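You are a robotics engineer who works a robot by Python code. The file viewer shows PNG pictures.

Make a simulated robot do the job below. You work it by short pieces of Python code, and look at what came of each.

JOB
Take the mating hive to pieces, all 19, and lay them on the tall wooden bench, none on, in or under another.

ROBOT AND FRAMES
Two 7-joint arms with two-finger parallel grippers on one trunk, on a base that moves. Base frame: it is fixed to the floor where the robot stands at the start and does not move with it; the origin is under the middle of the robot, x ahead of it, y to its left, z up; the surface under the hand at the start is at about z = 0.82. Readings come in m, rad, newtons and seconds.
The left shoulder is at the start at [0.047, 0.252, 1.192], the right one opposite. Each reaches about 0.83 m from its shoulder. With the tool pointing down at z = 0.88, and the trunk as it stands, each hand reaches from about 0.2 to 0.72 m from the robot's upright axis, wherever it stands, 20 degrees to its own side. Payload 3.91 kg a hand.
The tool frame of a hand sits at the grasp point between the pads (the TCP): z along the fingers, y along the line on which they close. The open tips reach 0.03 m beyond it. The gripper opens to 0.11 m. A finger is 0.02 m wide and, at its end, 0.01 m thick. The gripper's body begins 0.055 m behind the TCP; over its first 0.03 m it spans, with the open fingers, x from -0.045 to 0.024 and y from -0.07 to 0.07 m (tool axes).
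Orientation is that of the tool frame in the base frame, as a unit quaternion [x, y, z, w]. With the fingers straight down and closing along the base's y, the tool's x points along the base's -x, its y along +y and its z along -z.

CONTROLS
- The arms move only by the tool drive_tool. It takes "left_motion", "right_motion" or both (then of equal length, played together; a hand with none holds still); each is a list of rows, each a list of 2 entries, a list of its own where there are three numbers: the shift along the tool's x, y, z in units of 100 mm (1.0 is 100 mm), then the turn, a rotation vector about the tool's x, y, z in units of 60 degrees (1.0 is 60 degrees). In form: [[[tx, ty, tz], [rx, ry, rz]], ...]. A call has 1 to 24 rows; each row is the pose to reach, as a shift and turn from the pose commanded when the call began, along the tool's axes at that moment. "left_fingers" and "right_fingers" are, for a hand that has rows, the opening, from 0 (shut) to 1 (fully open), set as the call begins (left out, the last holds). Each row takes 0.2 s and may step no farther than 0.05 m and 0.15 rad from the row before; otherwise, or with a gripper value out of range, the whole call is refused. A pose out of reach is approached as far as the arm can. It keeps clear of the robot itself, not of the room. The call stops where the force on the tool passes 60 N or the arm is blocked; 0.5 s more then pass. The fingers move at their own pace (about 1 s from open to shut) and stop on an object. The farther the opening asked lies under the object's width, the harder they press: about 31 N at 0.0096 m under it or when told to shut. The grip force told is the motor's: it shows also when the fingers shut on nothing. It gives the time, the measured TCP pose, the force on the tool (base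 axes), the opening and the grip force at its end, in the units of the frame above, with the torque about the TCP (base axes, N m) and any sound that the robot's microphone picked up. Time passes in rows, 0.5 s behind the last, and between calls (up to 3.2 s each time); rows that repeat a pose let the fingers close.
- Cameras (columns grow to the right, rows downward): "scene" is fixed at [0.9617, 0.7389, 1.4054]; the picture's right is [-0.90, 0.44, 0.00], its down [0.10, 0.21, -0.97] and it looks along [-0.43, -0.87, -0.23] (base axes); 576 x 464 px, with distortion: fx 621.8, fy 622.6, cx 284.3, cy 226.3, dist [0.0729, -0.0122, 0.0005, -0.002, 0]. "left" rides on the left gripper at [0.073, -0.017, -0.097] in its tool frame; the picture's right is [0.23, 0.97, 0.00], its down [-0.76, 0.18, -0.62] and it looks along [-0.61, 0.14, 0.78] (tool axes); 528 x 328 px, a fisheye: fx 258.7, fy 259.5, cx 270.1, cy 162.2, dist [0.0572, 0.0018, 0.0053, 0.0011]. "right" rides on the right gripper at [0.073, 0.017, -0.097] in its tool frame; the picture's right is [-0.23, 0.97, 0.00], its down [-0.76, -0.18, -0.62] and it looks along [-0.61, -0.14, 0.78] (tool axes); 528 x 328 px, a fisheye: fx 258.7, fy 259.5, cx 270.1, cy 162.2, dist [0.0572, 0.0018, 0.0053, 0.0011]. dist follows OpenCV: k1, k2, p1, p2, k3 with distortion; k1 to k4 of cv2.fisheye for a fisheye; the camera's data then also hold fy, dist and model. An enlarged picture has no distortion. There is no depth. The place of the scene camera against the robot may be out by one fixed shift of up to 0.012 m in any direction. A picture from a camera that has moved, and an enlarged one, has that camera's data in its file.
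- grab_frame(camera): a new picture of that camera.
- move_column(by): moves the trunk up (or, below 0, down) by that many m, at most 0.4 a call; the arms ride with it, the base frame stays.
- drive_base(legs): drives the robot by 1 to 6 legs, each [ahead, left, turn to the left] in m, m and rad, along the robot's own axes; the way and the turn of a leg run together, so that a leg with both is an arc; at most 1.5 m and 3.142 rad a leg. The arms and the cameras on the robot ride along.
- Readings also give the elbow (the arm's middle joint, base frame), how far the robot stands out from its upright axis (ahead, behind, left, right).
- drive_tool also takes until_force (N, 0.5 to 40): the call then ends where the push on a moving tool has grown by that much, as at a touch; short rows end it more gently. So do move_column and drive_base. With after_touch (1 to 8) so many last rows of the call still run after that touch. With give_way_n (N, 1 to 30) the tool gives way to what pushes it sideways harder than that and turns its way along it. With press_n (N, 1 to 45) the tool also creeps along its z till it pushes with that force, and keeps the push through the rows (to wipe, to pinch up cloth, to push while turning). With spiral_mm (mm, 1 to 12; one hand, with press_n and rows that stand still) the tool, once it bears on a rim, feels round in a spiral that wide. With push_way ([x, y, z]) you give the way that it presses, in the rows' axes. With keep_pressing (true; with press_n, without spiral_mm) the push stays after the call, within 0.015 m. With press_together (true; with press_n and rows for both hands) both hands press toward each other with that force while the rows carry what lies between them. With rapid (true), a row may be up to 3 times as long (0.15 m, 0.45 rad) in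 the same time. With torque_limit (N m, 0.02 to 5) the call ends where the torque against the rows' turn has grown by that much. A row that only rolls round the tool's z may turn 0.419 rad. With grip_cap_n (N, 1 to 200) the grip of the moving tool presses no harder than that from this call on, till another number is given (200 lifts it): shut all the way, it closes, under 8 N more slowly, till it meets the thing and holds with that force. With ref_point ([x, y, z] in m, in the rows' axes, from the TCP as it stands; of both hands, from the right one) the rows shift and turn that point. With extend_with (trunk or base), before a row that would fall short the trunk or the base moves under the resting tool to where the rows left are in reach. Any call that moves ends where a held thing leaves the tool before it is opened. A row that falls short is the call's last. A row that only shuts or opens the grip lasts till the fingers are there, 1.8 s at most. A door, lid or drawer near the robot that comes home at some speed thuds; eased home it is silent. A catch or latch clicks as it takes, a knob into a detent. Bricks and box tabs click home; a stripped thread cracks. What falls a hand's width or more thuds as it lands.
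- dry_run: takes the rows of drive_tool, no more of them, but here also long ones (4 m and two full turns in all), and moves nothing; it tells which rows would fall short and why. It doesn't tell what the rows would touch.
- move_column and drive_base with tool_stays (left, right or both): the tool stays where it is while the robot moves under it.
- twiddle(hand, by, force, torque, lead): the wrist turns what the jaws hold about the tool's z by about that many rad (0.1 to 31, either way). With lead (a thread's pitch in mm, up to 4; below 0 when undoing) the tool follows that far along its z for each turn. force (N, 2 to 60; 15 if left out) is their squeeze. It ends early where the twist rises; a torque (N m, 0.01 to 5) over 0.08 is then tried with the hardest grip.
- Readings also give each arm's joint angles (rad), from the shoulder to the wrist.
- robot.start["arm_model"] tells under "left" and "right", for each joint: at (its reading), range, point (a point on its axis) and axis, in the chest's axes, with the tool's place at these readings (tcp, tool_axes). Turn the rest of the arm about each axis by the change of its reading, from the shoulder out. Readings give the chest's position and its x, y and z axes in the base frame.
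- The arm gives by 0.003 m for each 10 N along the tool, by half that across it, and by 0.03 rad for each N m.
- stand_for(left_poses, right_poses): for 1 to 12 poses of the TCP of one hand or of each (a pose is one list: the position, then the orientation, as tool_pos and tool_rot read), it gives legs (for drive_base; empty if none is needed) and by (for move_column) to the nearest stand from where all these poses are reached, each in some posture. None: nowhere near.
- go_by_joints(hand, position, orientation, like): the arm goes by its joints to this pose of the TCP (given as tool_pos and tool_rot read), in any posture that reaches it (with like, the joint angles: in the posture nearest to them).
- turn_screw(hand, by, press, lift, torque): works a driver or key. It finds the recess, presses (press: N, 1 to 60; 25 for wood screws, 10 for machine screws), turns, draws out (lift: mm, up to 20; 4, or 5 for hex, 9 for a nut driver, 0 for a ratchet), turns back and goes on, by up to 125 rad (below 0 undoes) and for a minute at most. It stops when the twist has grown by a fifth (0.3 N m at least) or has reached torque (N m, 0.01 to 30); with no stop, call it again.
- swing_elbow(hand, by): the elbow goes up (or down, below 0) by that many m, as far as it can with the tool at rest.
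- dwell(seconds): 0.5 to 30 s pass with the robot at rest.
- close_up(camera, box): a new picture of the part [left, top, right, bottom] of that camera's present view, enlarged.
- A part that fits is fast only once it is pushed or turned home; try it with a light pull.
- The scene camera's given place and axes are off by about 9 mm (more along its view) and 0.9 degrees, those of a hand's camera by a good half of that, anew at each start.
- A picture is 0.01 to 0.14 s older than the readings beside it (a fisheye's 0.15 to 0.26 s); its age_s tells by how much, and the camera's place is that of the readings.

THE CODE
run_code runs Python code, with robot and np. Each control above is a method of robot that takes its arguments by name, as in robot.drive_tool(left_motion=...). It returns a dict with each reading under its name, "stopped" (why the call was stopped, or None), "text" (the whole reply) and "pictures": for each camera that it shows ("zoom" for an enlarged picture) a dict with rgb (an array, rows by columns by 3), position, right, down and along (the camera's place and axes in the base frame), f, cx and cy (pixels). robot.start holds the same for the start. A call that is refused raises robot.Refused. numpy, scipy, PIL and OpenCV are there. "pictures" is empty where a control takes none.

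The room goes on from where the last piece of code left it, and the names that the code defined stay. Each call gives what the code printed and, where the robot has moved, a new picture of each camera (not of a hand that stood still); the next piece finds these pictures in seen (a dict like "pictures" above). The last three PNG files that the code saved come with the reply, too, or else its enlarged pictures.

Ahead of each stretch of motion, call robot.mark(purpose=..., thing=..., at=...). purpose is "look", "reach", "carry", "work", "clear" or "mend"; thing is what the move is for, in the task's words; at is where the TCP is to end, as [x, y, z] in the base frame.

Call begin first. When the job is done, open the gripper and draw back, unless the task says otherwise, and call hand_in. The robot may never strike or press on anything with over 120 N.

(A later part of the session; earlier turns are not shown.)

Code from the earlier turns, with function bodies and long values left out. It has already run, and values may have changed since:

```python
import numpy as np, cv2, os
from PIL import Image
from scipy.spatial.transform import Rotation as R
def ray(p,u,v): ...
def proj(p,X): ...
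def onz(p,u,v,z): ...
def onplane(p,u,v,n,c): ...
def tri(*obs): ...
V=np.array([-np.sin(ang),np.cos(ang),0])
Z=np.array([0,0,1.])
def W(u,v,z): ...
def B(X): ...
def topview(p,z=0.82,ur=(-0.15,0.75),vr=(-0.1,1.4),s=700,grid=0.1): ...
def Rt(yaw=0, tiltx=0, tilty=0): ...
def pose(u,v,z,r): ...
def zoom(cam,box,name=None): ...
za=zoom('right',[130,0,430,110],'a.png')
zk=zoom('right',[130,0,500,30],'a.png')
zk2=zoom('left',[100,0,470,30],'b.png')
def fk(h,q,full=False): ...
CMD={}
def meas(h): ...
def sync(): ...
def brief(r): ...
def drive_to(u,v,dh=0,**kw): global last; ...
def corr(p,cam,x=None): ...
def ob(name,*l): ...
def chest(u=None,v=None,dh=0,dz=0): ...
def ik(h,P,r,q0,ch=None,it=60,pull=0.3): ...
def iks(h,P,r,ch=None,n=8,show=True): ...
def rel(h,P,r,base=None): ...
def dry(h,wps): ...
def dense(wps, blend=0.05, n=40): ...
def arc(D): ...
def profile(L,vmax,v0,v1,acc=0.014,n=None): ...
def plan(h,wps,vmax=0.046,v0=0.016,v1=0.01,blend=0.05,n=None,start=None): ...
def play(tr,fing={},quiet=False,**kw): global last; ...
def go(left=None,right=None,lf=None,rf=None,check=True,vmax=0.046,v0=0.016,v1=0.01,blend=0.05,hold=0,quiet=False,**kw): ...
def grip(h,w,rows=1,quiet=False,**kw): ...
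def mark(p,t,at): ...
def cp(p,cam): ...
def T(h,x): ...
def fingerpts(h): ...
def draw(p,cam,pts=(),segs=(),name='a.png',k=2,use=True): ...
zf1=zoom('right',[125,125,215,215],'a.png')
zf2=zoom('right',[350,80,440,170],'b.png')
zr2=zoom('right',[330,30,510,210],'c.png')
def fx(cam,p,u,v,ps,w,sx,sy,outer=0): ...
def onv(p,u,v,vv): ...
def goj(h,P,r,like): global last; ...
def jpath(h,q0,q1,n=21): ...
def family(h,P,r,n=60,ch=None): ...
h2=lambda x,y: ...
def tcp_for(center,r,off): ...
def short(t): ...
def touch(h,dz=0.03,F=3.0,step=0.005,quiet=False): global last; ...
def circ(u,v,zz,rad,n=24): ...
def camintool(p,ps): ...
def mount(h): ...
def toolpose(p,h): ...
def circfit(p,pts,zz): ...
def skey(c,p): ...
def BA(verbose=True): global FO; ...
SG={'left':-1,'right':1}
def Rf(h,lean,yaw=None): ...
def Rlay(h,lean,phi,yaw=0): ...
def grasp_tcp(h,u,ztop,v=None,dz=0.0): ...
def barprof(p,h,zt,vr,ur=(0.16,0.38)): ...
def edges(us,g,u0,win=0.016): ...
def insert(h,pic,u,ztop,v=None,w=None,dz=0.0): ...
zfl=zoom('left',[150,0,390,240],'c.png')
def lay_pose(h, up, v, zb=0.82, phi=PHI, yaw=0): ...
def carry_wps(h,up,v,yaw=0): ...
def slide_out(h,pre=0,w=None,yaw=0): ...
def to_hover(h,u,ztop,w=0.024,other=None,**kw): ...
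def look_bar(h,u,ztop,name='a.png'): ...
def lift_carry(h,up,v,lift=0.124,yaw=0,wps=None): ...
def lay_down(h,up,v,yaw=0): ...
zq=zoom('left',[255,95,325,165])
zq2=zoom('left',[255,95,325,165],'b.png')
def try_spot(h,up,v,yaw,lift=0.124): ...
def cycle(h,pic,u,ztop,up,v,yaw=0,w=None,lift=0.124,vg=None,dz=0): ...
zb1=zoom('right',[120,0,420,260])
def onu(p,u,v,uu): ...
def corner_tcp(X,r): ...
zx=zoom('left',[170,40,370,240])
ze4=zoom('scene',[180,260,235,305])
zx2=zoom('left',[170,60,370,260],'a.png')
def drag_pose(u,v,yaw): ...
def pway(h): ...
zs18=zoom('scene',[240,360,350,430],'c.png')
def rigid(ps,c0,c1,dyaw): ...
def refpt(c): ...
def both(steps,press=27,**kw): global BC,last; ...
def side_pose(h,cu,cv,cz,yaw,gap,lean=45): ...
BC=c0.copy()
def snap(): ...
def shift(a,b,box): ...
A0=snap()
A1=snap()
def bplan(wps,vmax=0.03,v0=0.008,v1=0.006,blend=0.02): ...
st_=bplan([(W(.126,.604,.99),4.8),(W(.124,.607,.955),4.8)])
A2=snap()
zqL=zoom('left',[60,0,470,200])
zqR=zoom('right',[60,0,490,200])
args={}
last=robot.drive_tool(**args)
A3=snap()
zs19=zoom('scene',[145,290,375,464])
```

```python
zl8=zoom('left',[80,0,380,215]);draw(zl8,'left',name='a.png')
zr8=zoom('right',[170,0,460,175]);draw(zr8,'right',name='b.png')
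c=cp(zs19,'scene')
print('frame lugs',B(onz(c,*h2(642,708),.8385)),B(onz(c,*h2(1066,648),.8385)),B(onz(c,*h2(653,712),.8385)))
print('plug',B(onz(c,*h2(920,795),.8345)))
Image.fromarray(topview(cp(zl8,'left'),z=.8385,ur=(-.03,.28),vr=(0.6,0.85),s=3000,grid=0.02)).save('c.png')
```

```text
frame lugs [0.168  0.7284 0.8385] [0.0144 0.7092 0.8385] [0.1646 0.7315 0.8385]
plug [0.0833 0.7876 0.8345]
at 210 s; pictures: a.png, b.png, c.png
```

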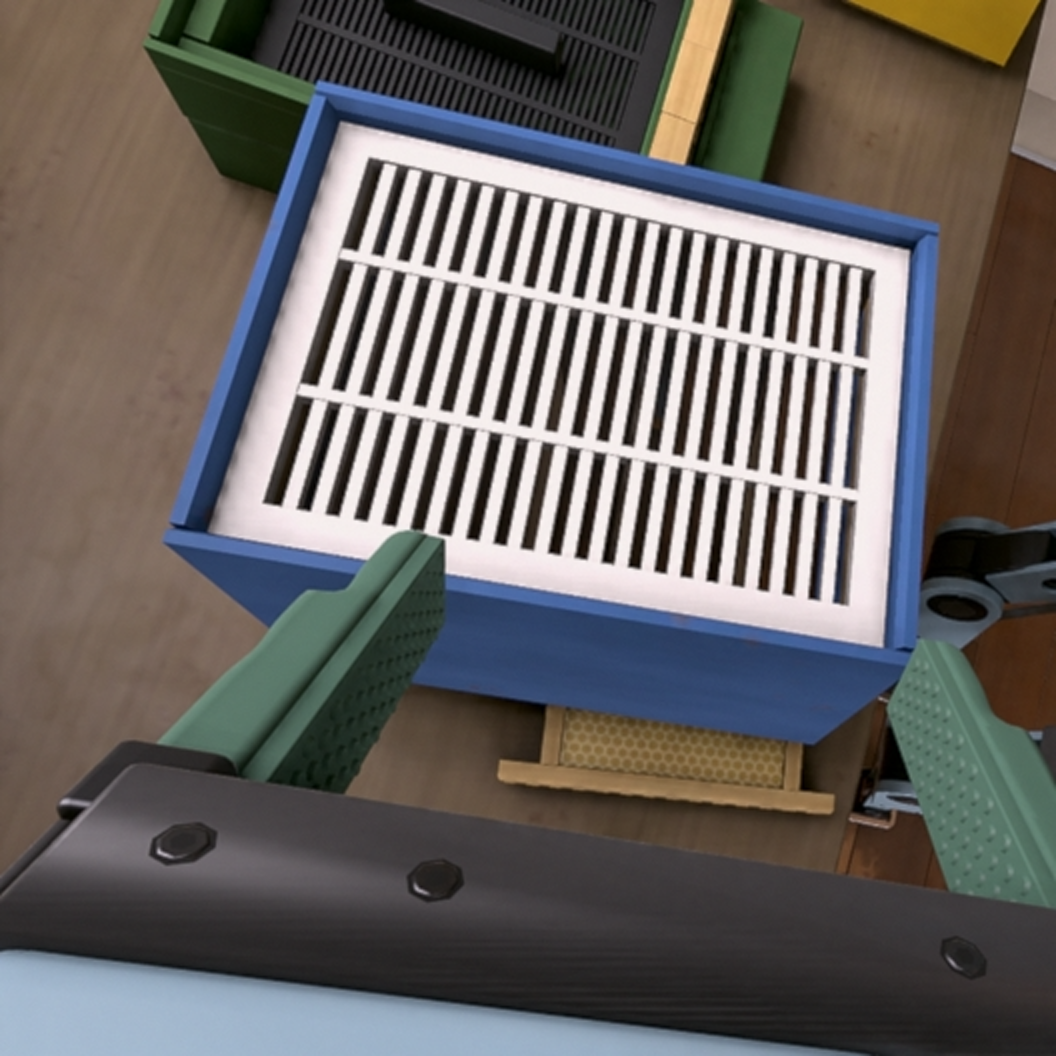

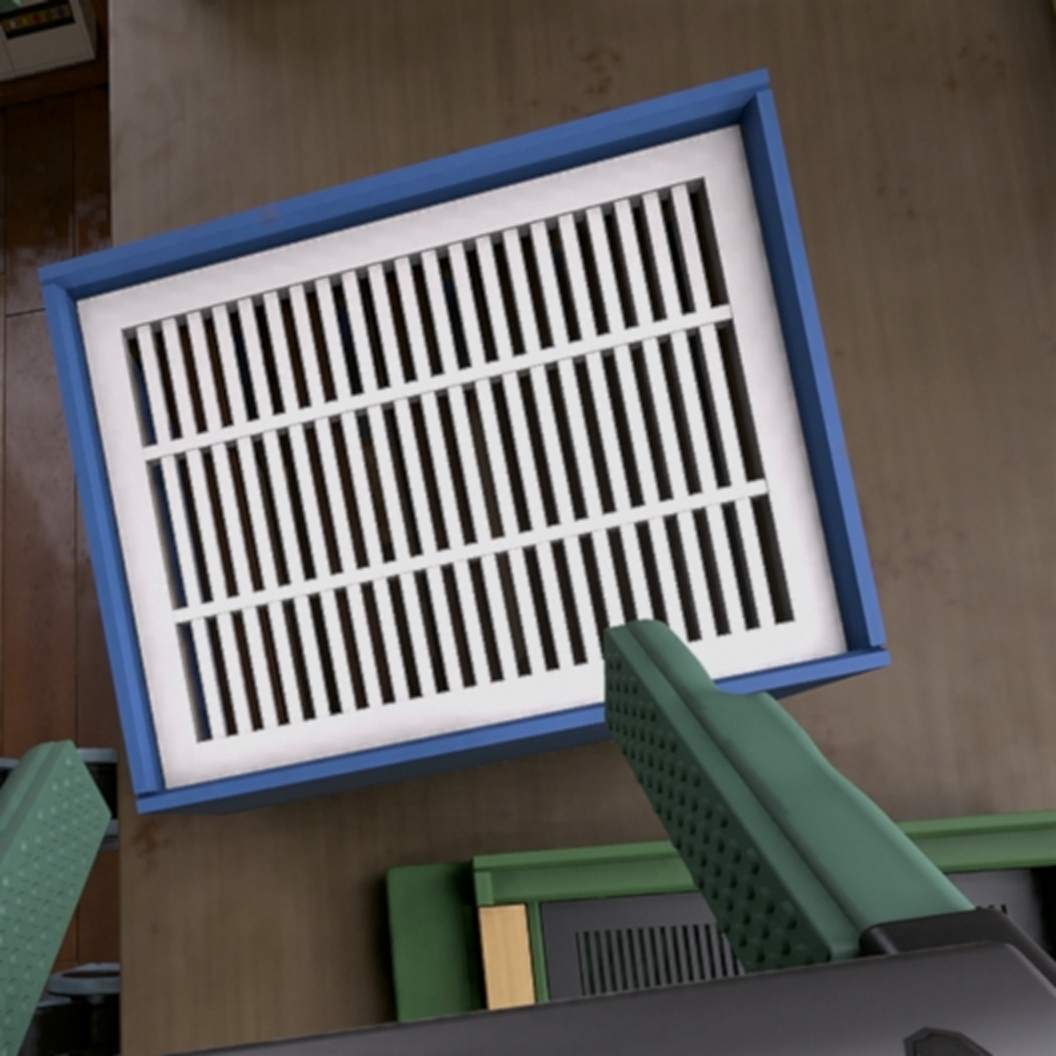

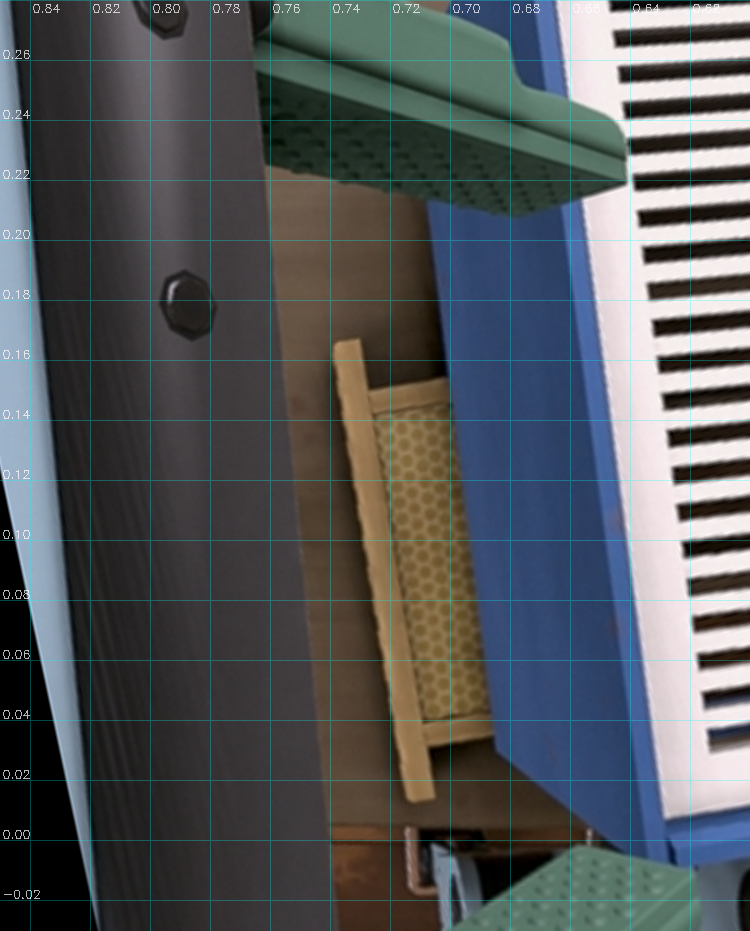

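```python
import inspect
S=snap(); ps=robot.grab_frame(camera='scene')['pictures']['scene']
draw(S['left'],'left',name='a.png');draw(S['right'],'right',name='b.png');draw(ps,'scene',name='c.png')
brief(last)
```

```text
t 210.0 stopped=None
 left uvz [0.1131 0.7222 1.035 ] w 0.0997 gf 0.0 F [-0.5, 0.5, -0.5] T [0.01, -0.01, 0.02] q [ 1.83  1.37 -1.52  2.18 -1.05  0.96 -0.84]
 right uvz [0.1338 0.4918 1.0355] w 0.0997 gf 0.1 F [-0.4, 0.3, -0.3] T [0.0, 0.0, 0.01] q [ 1.58  0.58 -1.21  1.99 -1.51  1.1  -0.39] 
 chest [-0.2495  0.4871  1.1957] ["left joints allow a turn about the tool's z of: [2.094, -3.84]", "right joints allow a turn about the tool's z of: [3.316, -2.618]", 'stops so far: 1']
at 210 s; pictures: a.png, b.png, c.png
```

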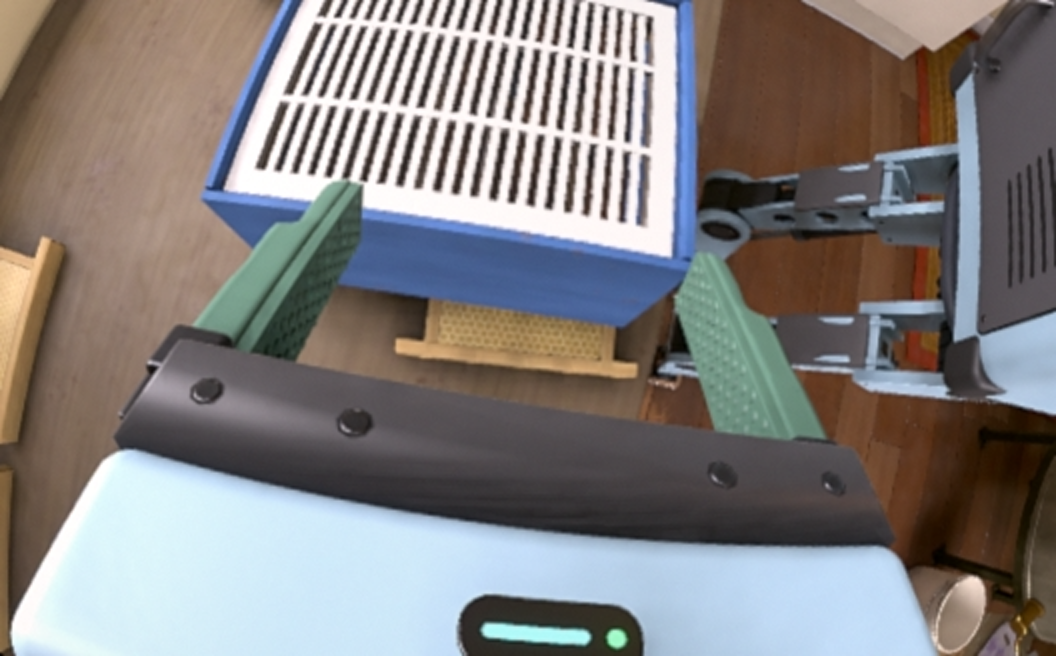

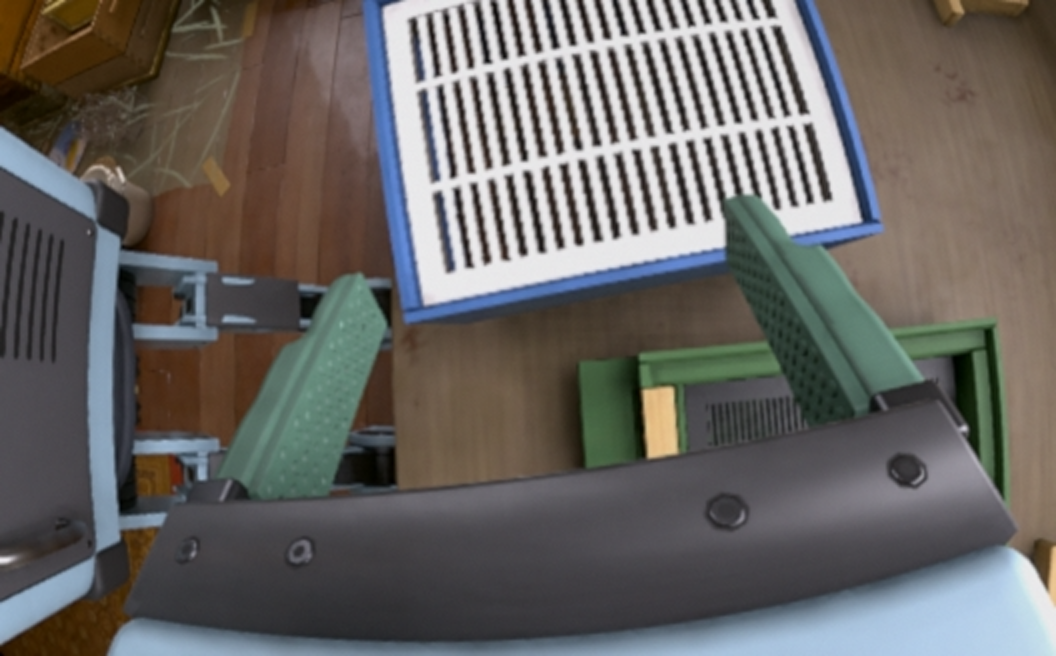

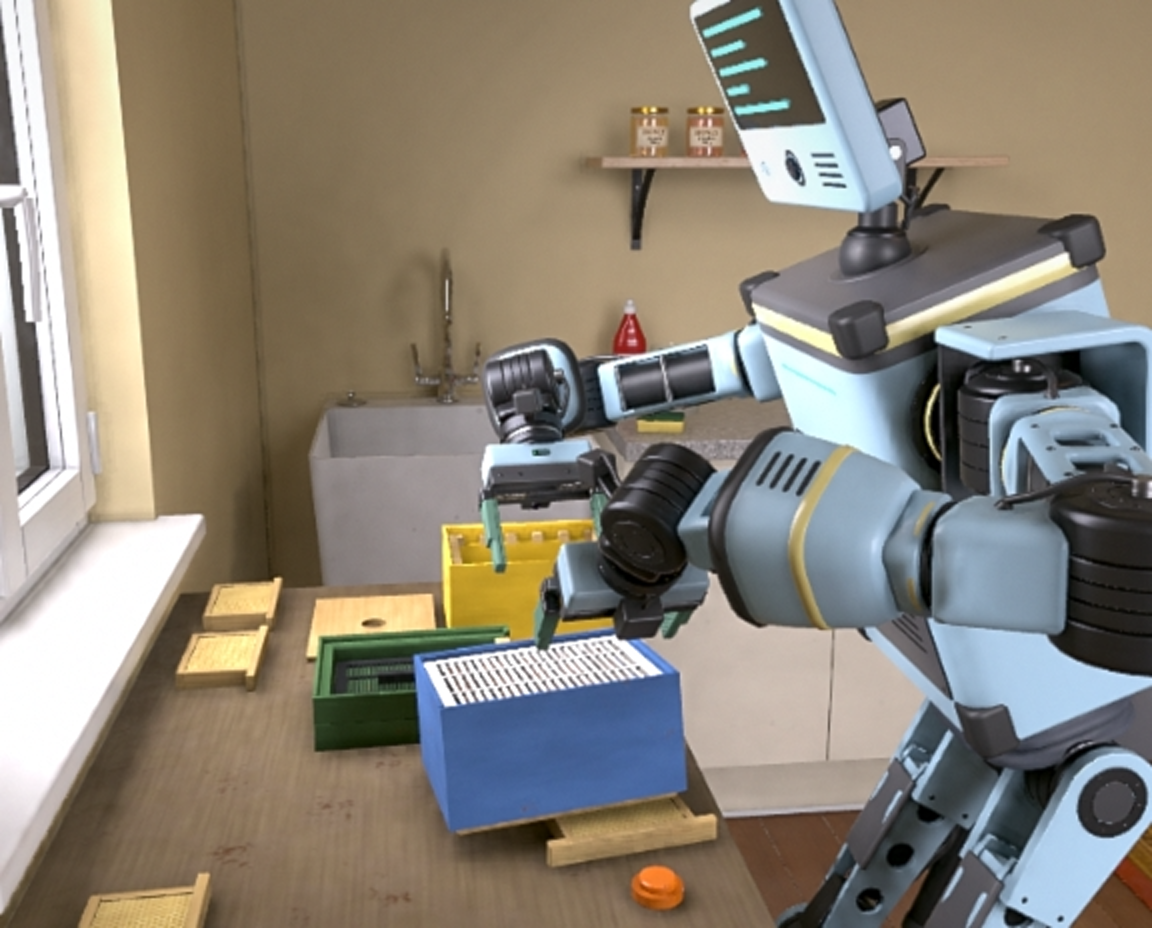

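```python
zr=zoom('right',(270,140,400,260),'a.png'); zs=zoom('scene',(140,290,290,390),'b.png')
print(zr['rgb'].shape,zs['rgb'].shape)
L=cp(zl8,'left');Rr_=cp(zr8,'right')
cs={'BR':((318,82),(890,663)),'FR':((938,225),(137,813)),'BL':((163,537),(766,68)),'FL':((912,657),(38,270))}
RIM={}
for k,(a,b) in cs.items():
    X,e=tri((L,*h2(*a)),(Rr_,*h2(*b)));RIM[k]=X;print(k,B(X),e)
print(np.linalg.norm(RIM['BR']-RIM['FR']),np.linalg.norm(RIM['BL']-RIM['FL']),np.linalg.norm(RIM['BR']-RIM['BL']),np.linalg.norm(RIM['FL']-RIM['FR']))
```

```text
(528, 528, 3) (461, 576, 3)
BR [0.2727 0.5357 0.9352] [0.0003, 0.0003]
FR [0.0601 0.509  0.9431] [0.0001, 0.0001]
BL [0.2529 0.7002 0.9553] [0.0005, 0.0005]
FL [0.0423 0.673  0.9645] [0.0005, 0.0005]
0.21442550424212087 0.21250777644514357 0.1668750797974683 0.1663839364302821
at 210 s; pictures: a.png, b.png
```

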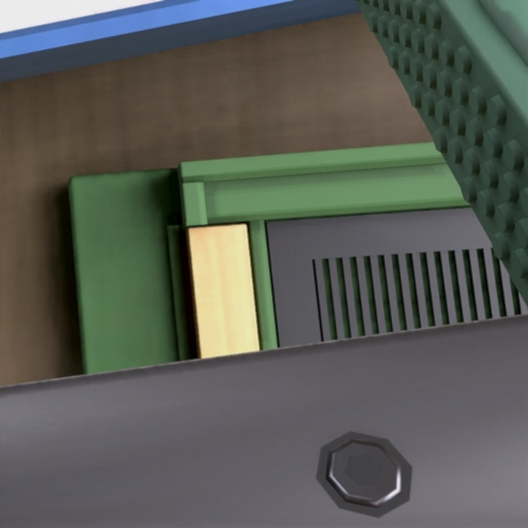

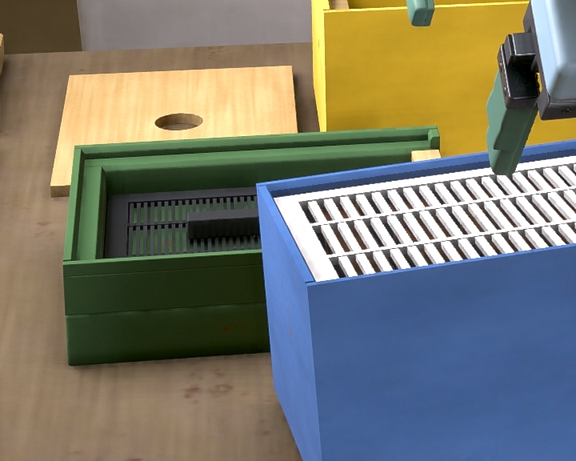

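```python
names=[]
for k,v in list(globals().items()):
    if isinstance(v,dict):
        if 'rgb' in v: names.append((k,v['rgb'].shape,np.round(B(v['position']),2)))
        else:
            for kk,vv in v.items():
                if isinstance(vv,dict) and 'rgb' in vv: names.append((k+'.'+str(kk),vv['rgb'].shape,np.round(B(vv['position']),2)))
for n in names: print(n)
st=robot.start['pictures']
for h in ('left','right'): print(h,B(st[h]['position']))
draw(st['left'],'left',name='a.png');draw(st['right'],'right',name='b.png');draw(st['scene'],'scene',name='c.png')
```

```text
('seen.scene', (464, 576, 3), array([0.28, 1.68, 1.41]))
('seen.right', (328, 528, 3), array([0.15, 0.48, 1.16]))
('seen.left', (328, 528, 3), array([0.13, 0.74, 1.16]))
('S0.scene', (464, 576, 3), array([0.28, 1.68, 1.41]))
('S0.right', (328, 528, 3), array([-0.09,  0.45,  1.45]))
('S0.left', (328, 528, 3), array([-0.11,  0.73,  1.46]))
('zs', (461, 576, 3), array([0.28, 1.68, 1.41]))
('zr', (528, 528, 3), array([0.15, 0.48, 1.16]))
('zl', (528, 528, 3), array([-0.11,  0.73,  1.46]))
('c', (461, 576, 3), array([0.28, 1.69, 1.41]))
('za', (528, 528, 3), array([-0.09,  0.45,  1.45]))
('zb', (528, 528, 3), array([-0.11,  0.73,  1.46]))
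('zc', (328, 528, 3), array([0.08, 0.02, 1.04]))
('zd', (461, 576, 3), array([0.28, 1.68, 1.41]))
('ze', (461, 576, 3), array([0.28, 1.68, 1.41]))
('zk', (528, 528, 3), array([-0.09,  0.45,  1.45]))
('zk2', (528, 528, 3), array([-0.11,  0.73,  1.46]))
('S1.scene', (464, 576, 3), array([0.28, 1.68, 1.41]))
('S1.right', (328, 528, 3), array([-0.02,  0.28,  1.45]))
('S1.left', (328, 528, 3), array([0.02, 0.56, 1.46]))
('zr1', (528, 528, 3), array([-0.02,  0.28,  1.45]))
('zl1', (528, 528, 3), array([0.02, 0.56, 1.46]))
('zs1', (461, 576, 3), array([0.28, 1.68, 1.41]))
('S2.scene', (464, 576, 3), array([0.28, 1.68, 1.41]))
('S2.right', (328, 528, 3), array([-0.07,  0.18,  1.45]))
('S2.left', (328, 528, 3), array([0.01, 0.45, 1.46]))
('zl2', (528, 528, 3), array([0.14, 0.39, 1.28]))
('zs2', (461, 576, 3), array([0.28, 1.68, 1.41]))
('zf1', (528, 528, 3), array([-0.07,  0.18,  1.45]))
('zf2', (528, 528, 3), array([-0.07,  0.18,  1.45]))
('zr2', (528, 528, 3), array([-0.07,  0.18,  1.45]))
('A0.left', (328, 528, 3), array([0.29, 0.54, 1.11]))
('A0.right', (328, 528, 3), array([0.29, 0.28, 1.11]))
('zs3', (461, 576, 3), array([0.28, 1.68, 1.41]))
('zs4', (461, 576, 3), array([0.28, 1.68, 1.41]))
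('zs5', (461, 576, 3), array([0.28, 1.68, 1.41]))
('q', (528, 528, 3), array([0.28, 0.38, 1.34]))
('S3.scene', (464, 576, 3), array([0.28, 1.68, 1.41]))
('S3.right', (328, 528, 3), array([0.19, 0.25, 1.38]))
('S3.left', (328, 528, 3), array([0.22, 0.7 , 1.22]))
('zr3', (528, 528, 3), array([0.19, 0.25, 1.38]))
('zr4', (528, 528, 3), array([0.3 , 0.39, 1.26]))
('zs6', (461, 576, 3), array([0.28, 1.68, 1.41]))
('S4.scene', (464, 576, 3), array([0.28, 1.68, 1.41]))
('S4.right', (328, 528, 3), array([0.35, 0.39, 1.25]))
('S4.left', (328, 528, 3), array([0.25, 0.71, 1.31]))
('zh', (528, 528, 3), array([0.35, 0.39, 1.25]))
('zhl', (528, 528, 3), array([0.25, 0.71, 1.31]))
('zhs', (461, 576, 3), array([0.28, 1.68, 1.41]))
('zl4', (528, 528, 3), array([0.25, 0.71, 1.31]))
('zl5', (528, 528, 3), array([0.25, 0.71, 1.31]))
('zr5', (528, 528, 3), array([0.35, 0.39, 1.25]))
('g', (328, 528, 3), array([0.34, 0.65, 0.99]))
('p', (528, 528, 3), array([0.15, 0.5 , 1.09]))
('ps', (464, 576, 3), array([0.28, 1.68, 1.41]))
('ph', (528, 528, 3), array([0.35, 0.39, 1.25]))
('zh2', (528, 528, 3), array([0.34, 0.4 , 1.21]))
('zhl2', (528, 528, 3), array([0.25, 0.71, 1.31]))
('zhs2', (461, 576, 3), array([0.28, 1.68, 1.41]))
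('zs7', (461, 576, 3), array([0.28, 1.68, 1.41]))
('zl6', (528, 528, 3), array([0.25, 0.71, 1.31]))
('zs8', (461, 576, 3), array([0.28, 1.68, 1.41]))
('zcov', (328, 528, 3), array([0.34, 0.23, 0.98]))
('zf', (528, 528, 3), array([0.35, 0.43, 1.25]))
('zs9', (461, 576, 3), array([0.28, 1.68, 1.41]))
('zs10', (461, 576, 3), array([0.28, 1.68, 1.41]))
('zs11', (461, 576, 3), array([0.28, 1.68, 1.41]))
('zfl', (528, 528, 3), array([0.29, 0.38, 1.33]))
('zs12', (461, 576, 3), array([0.28, 1.68, 1.41]))
('zs13', (461, 576, 3), array([0.28, 1.68, 1.41]))
('zs14', (461, 576, 3), array([0.28, 1.68, 1.41]))
('zs15', (461, 576, 3), array([0.28, 1.68, 1.41]))
('zq', (528, 528, 3), array([0.22, 0.37, 1.23]))
('zs16', (461, 576, 3), array([0.28, 1.68, 1.41]))
('zq2', (528, 528, 3), array([0.22, 0.38, 1.23]))
('zs17', (461, 576, 3), array([0.28, 1.68, 1.41]))
('zb1', (528, 528, 3), array([0.38, 0.47, 1.25]))
('zy', (328, 528, 3), array([0.24, 0.24, 1.08]))
('ze1', (461, 576, 3), array([0.28, 1.68, 1.41]))
('ze2', (461, 576, 3), array([0.28, 1.68, 1.41]))
('ze3', (461, 576, 3), array([0.28, 1.68, 1.41]))
('c2', (461, 576, 3), array([0.28, 1.69, 1.41]))
('c3', (461, 576, 3), array([0.28, 1.69, 1.41]))
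('zx', (528, 528, 3), array([0.24, 0.43, 1.15]))
('ze4', (461, 576, 3), array([0.28, 1.68, 1.41]))
('zx2', (528, 528, 3), array([0.23, 0.42, 1.13]))
('zd1', (528, 528, 3), array([0.45, 0.65, 1.  ]))
('zd2', (528, 528, 3), array([0.14, 0.66, 0.99]))
('zp', (528, 528, 3), array([0.14, 0.66, 1.06]))
('zl7', (328, 528, 3), array([0.23, 0.75, 1.14]))
('zs18', (461, 576, 3), array([0.28, 1.68, 1.41]))
('zqL', (528, 528, 3), array([0.13, 0.73, 1.1 ]))
('zqR', (528, 528, 3), array([0.15, 0.5 , 1.09]))
('zs19', (461, 576, 3), array([0.28, 1.68, 1.41]))
('A1.left', (328, 528, 3), array([0.29, 0.54, 1.12]))
('A1.right', (328, 528, 3), array([0.29, 0.29, 1.12]))
('A2.left', (328, 528, 3), array([0.13, 0.73, 1.1 ]))
('A2.right', (328, 528, 3), array([0.15, 0.5 , 1.09]))
('A3.left', (328, 528, 3), array([0.13, 0.74, 1.16]))
('A3.right', (328, 528, 3), array([0.15, 0.48, 1.16]))
('zl8', (528, 528, 3), array([0.13, 0.74, 1.16]))
('zr8', (528, 528, 3), array([0.15, 0.48, 1.16]))
('S.left', (328, 528, 3), array([0.13, 0.74, 1.16]))
('S.right', (328, 528, 3), array([0.15, 0.48, 1.16]))
('L', (528, 528, 3), array([0.12, 0.74, 1.16]))
('Rr_', (528, 528, 3), array([0.15, 0.48, 1.15]))
left [-0.1053  0.7329  1.459 ]
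right [-0.0927  0.451   1.4537]
at 210 s; pictures: a.png, b.png, c.png
```

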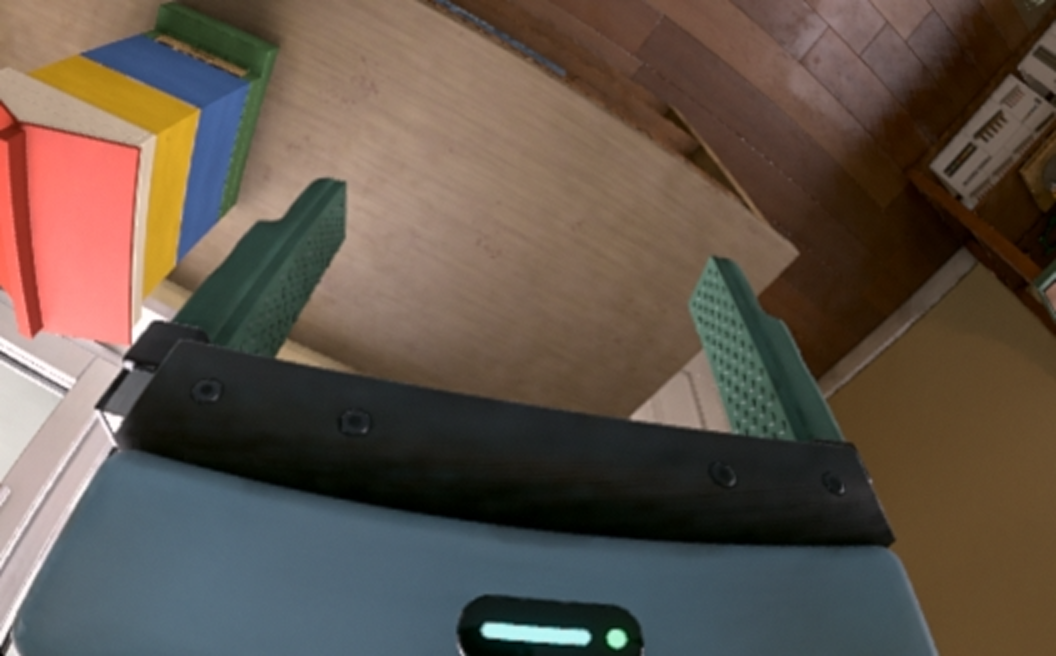

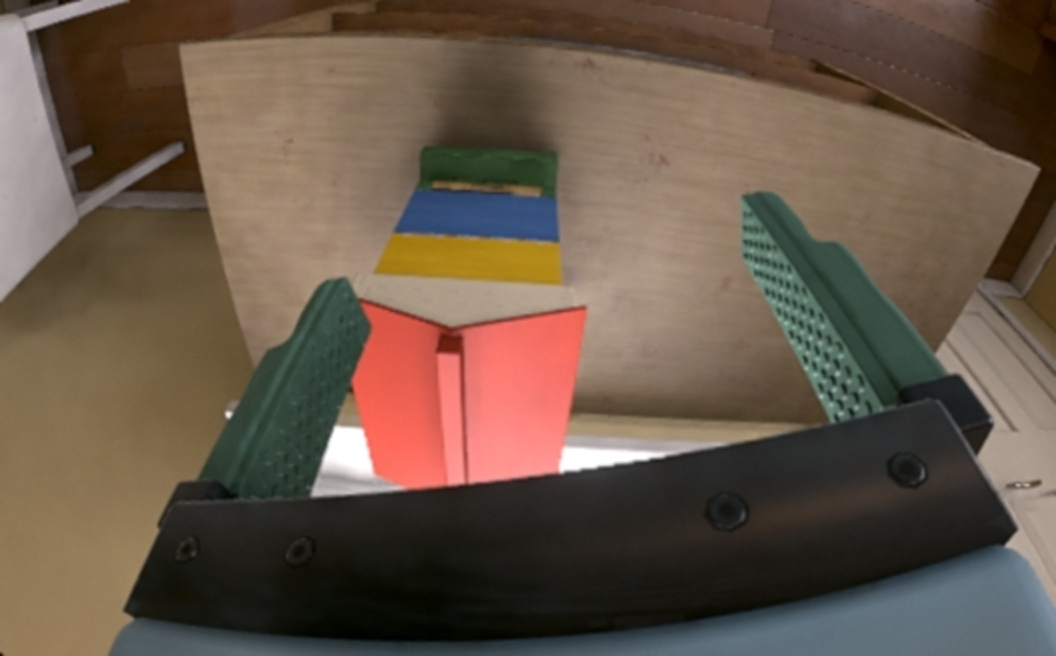

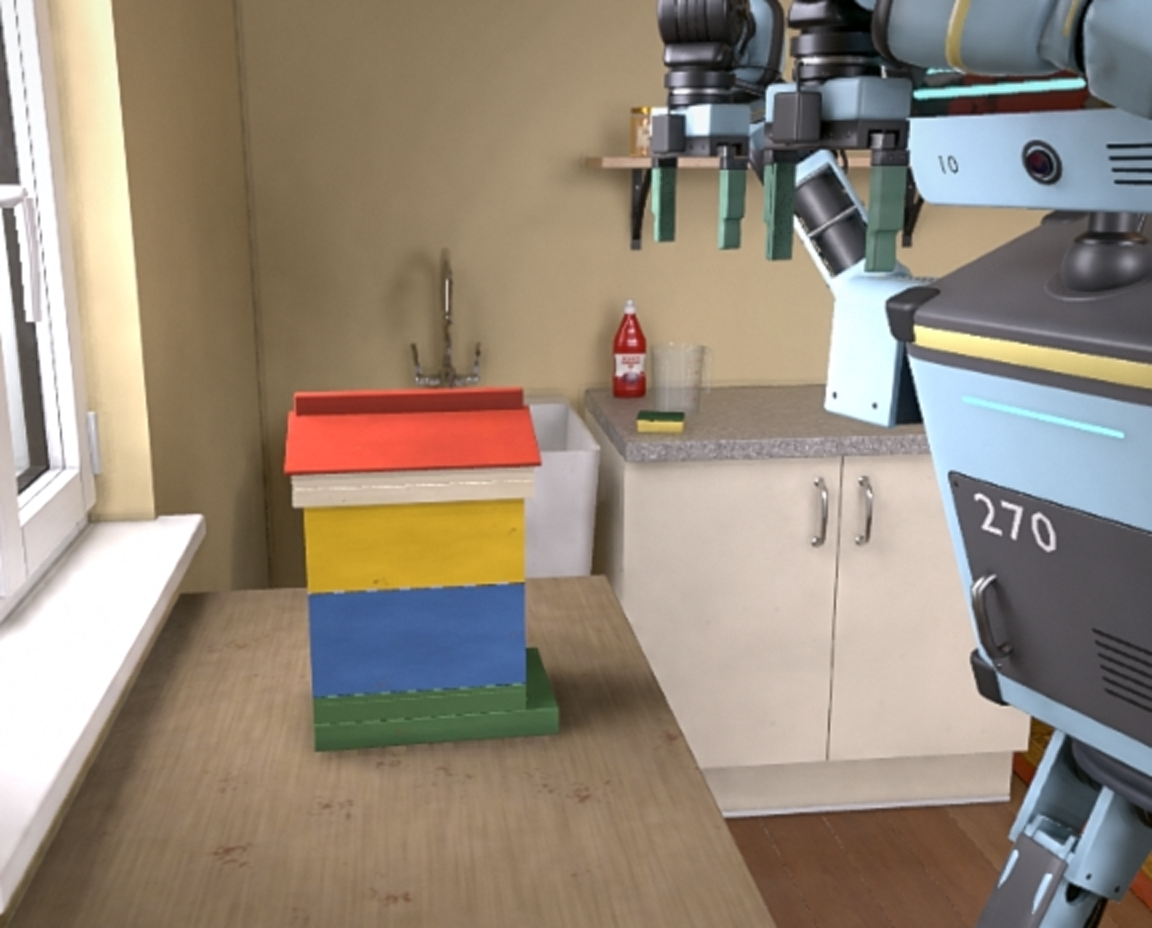

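```python
def mosaic(ps,name,n=3):
    ims=[cv2.resize(p['rgb'],(528,528)) if p['rgb'].shape[:2]!=(528,528) else p['rgb'] for p in ps]
    while len(ims)%n: ims.append(np.zeros_like(ims[0]))
    Image.fromarray(np.vstack([np.hstack(ims[i:i+n]) for i in range(0,len(ims),n)])).save(name)
mosaic([zk,zk2,za,zf1,zf2,zr2],'a.png')
mosaic([zx,zx2,zfl,zb1,zq,zq2],'b.png')
```

```text
at 210 s; pictures: a.png, b.png
```

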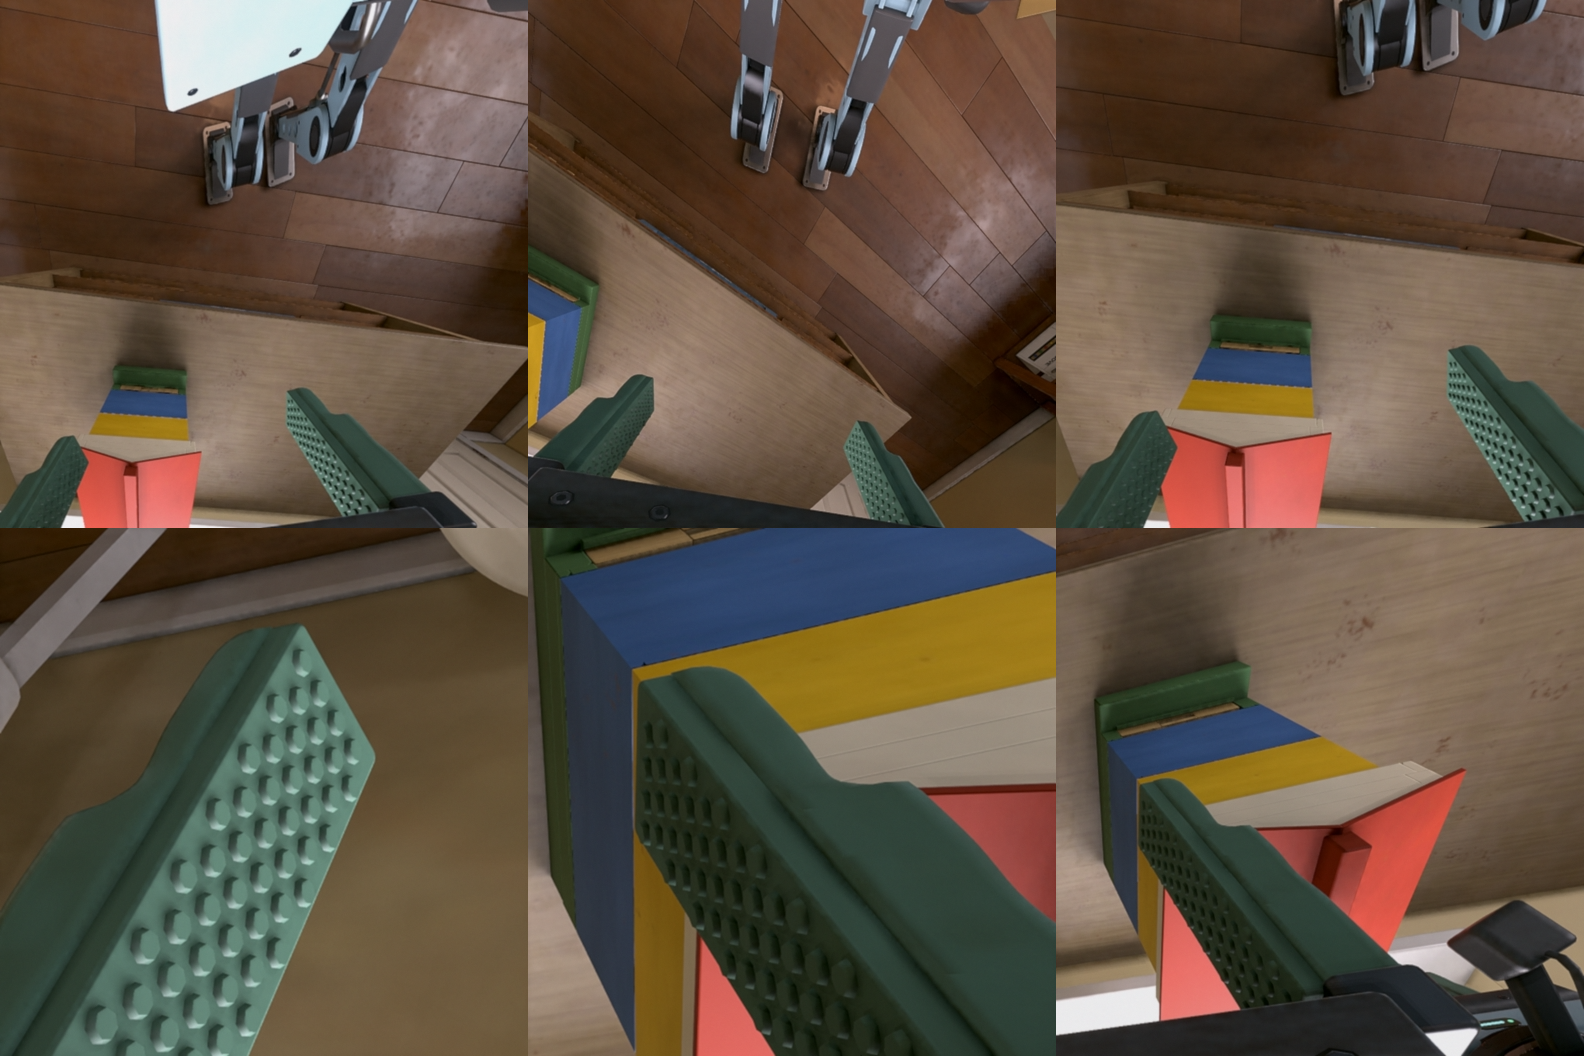

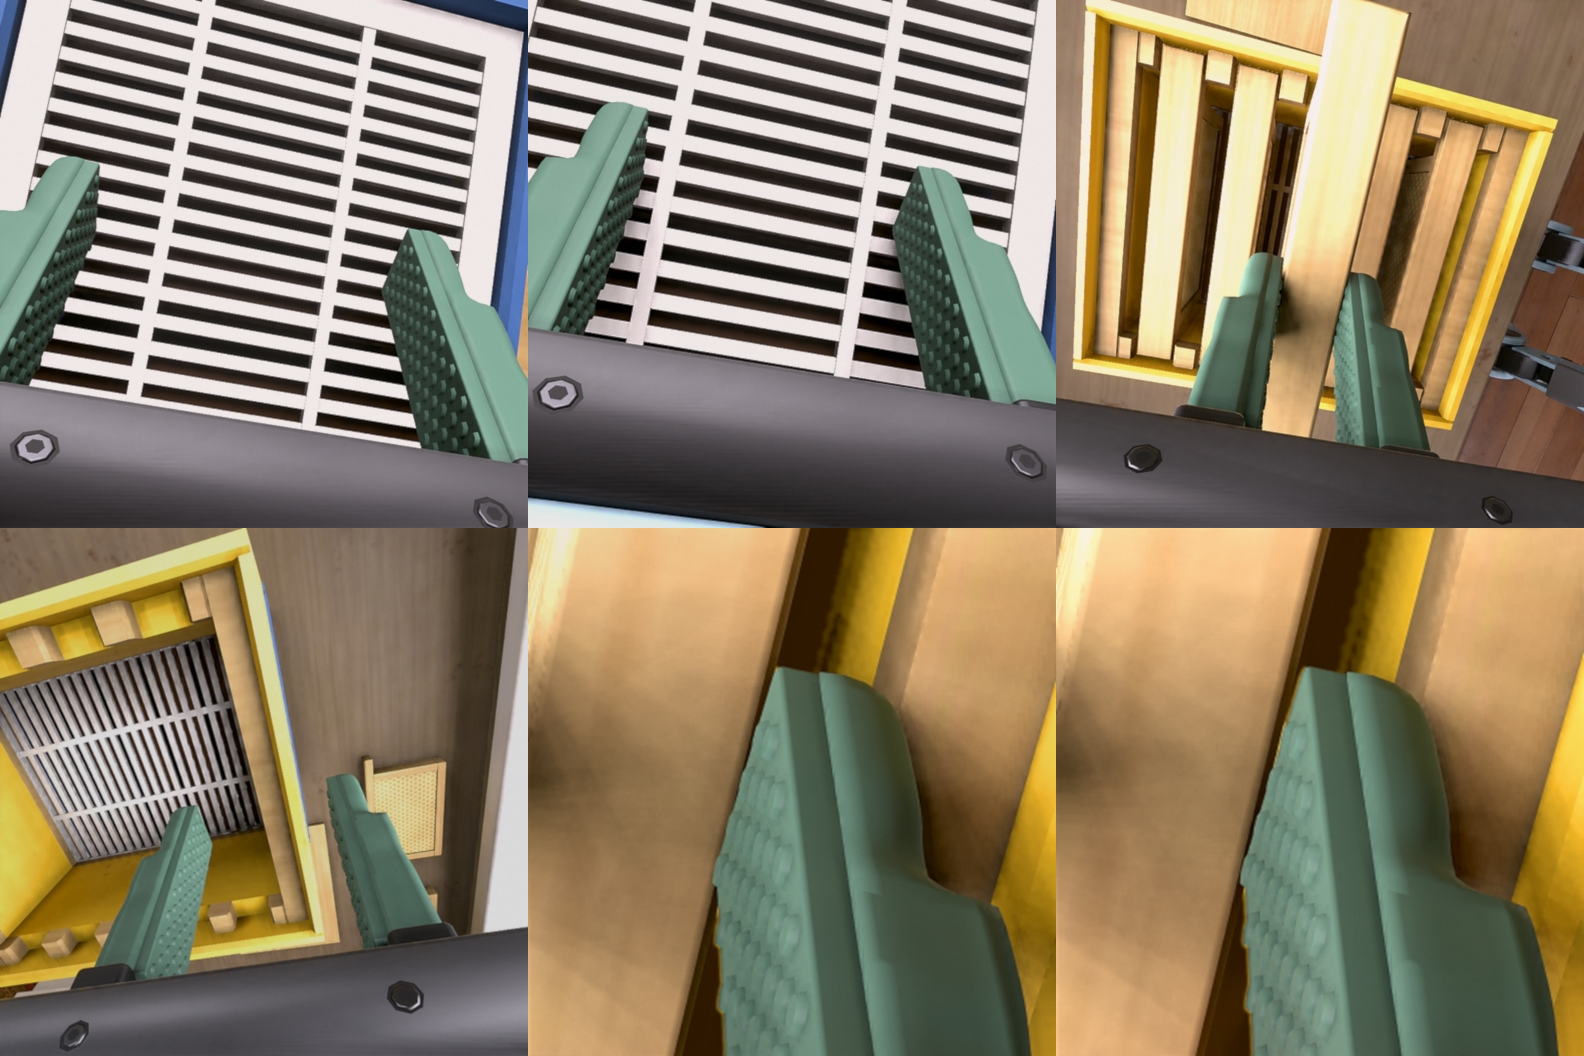

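```python
zr9=zoom('right',(285,165,355,235)); zs20=zoom('scene',(195,300,275,345))
draw(zr9,'right',name='a.png');draw(zs20,'scene',name='b.png')
mosaic([zs19,zs18,ze4],'c.png')
```

```text
at 210 s; pictures: a.png, b.png, c.png
```

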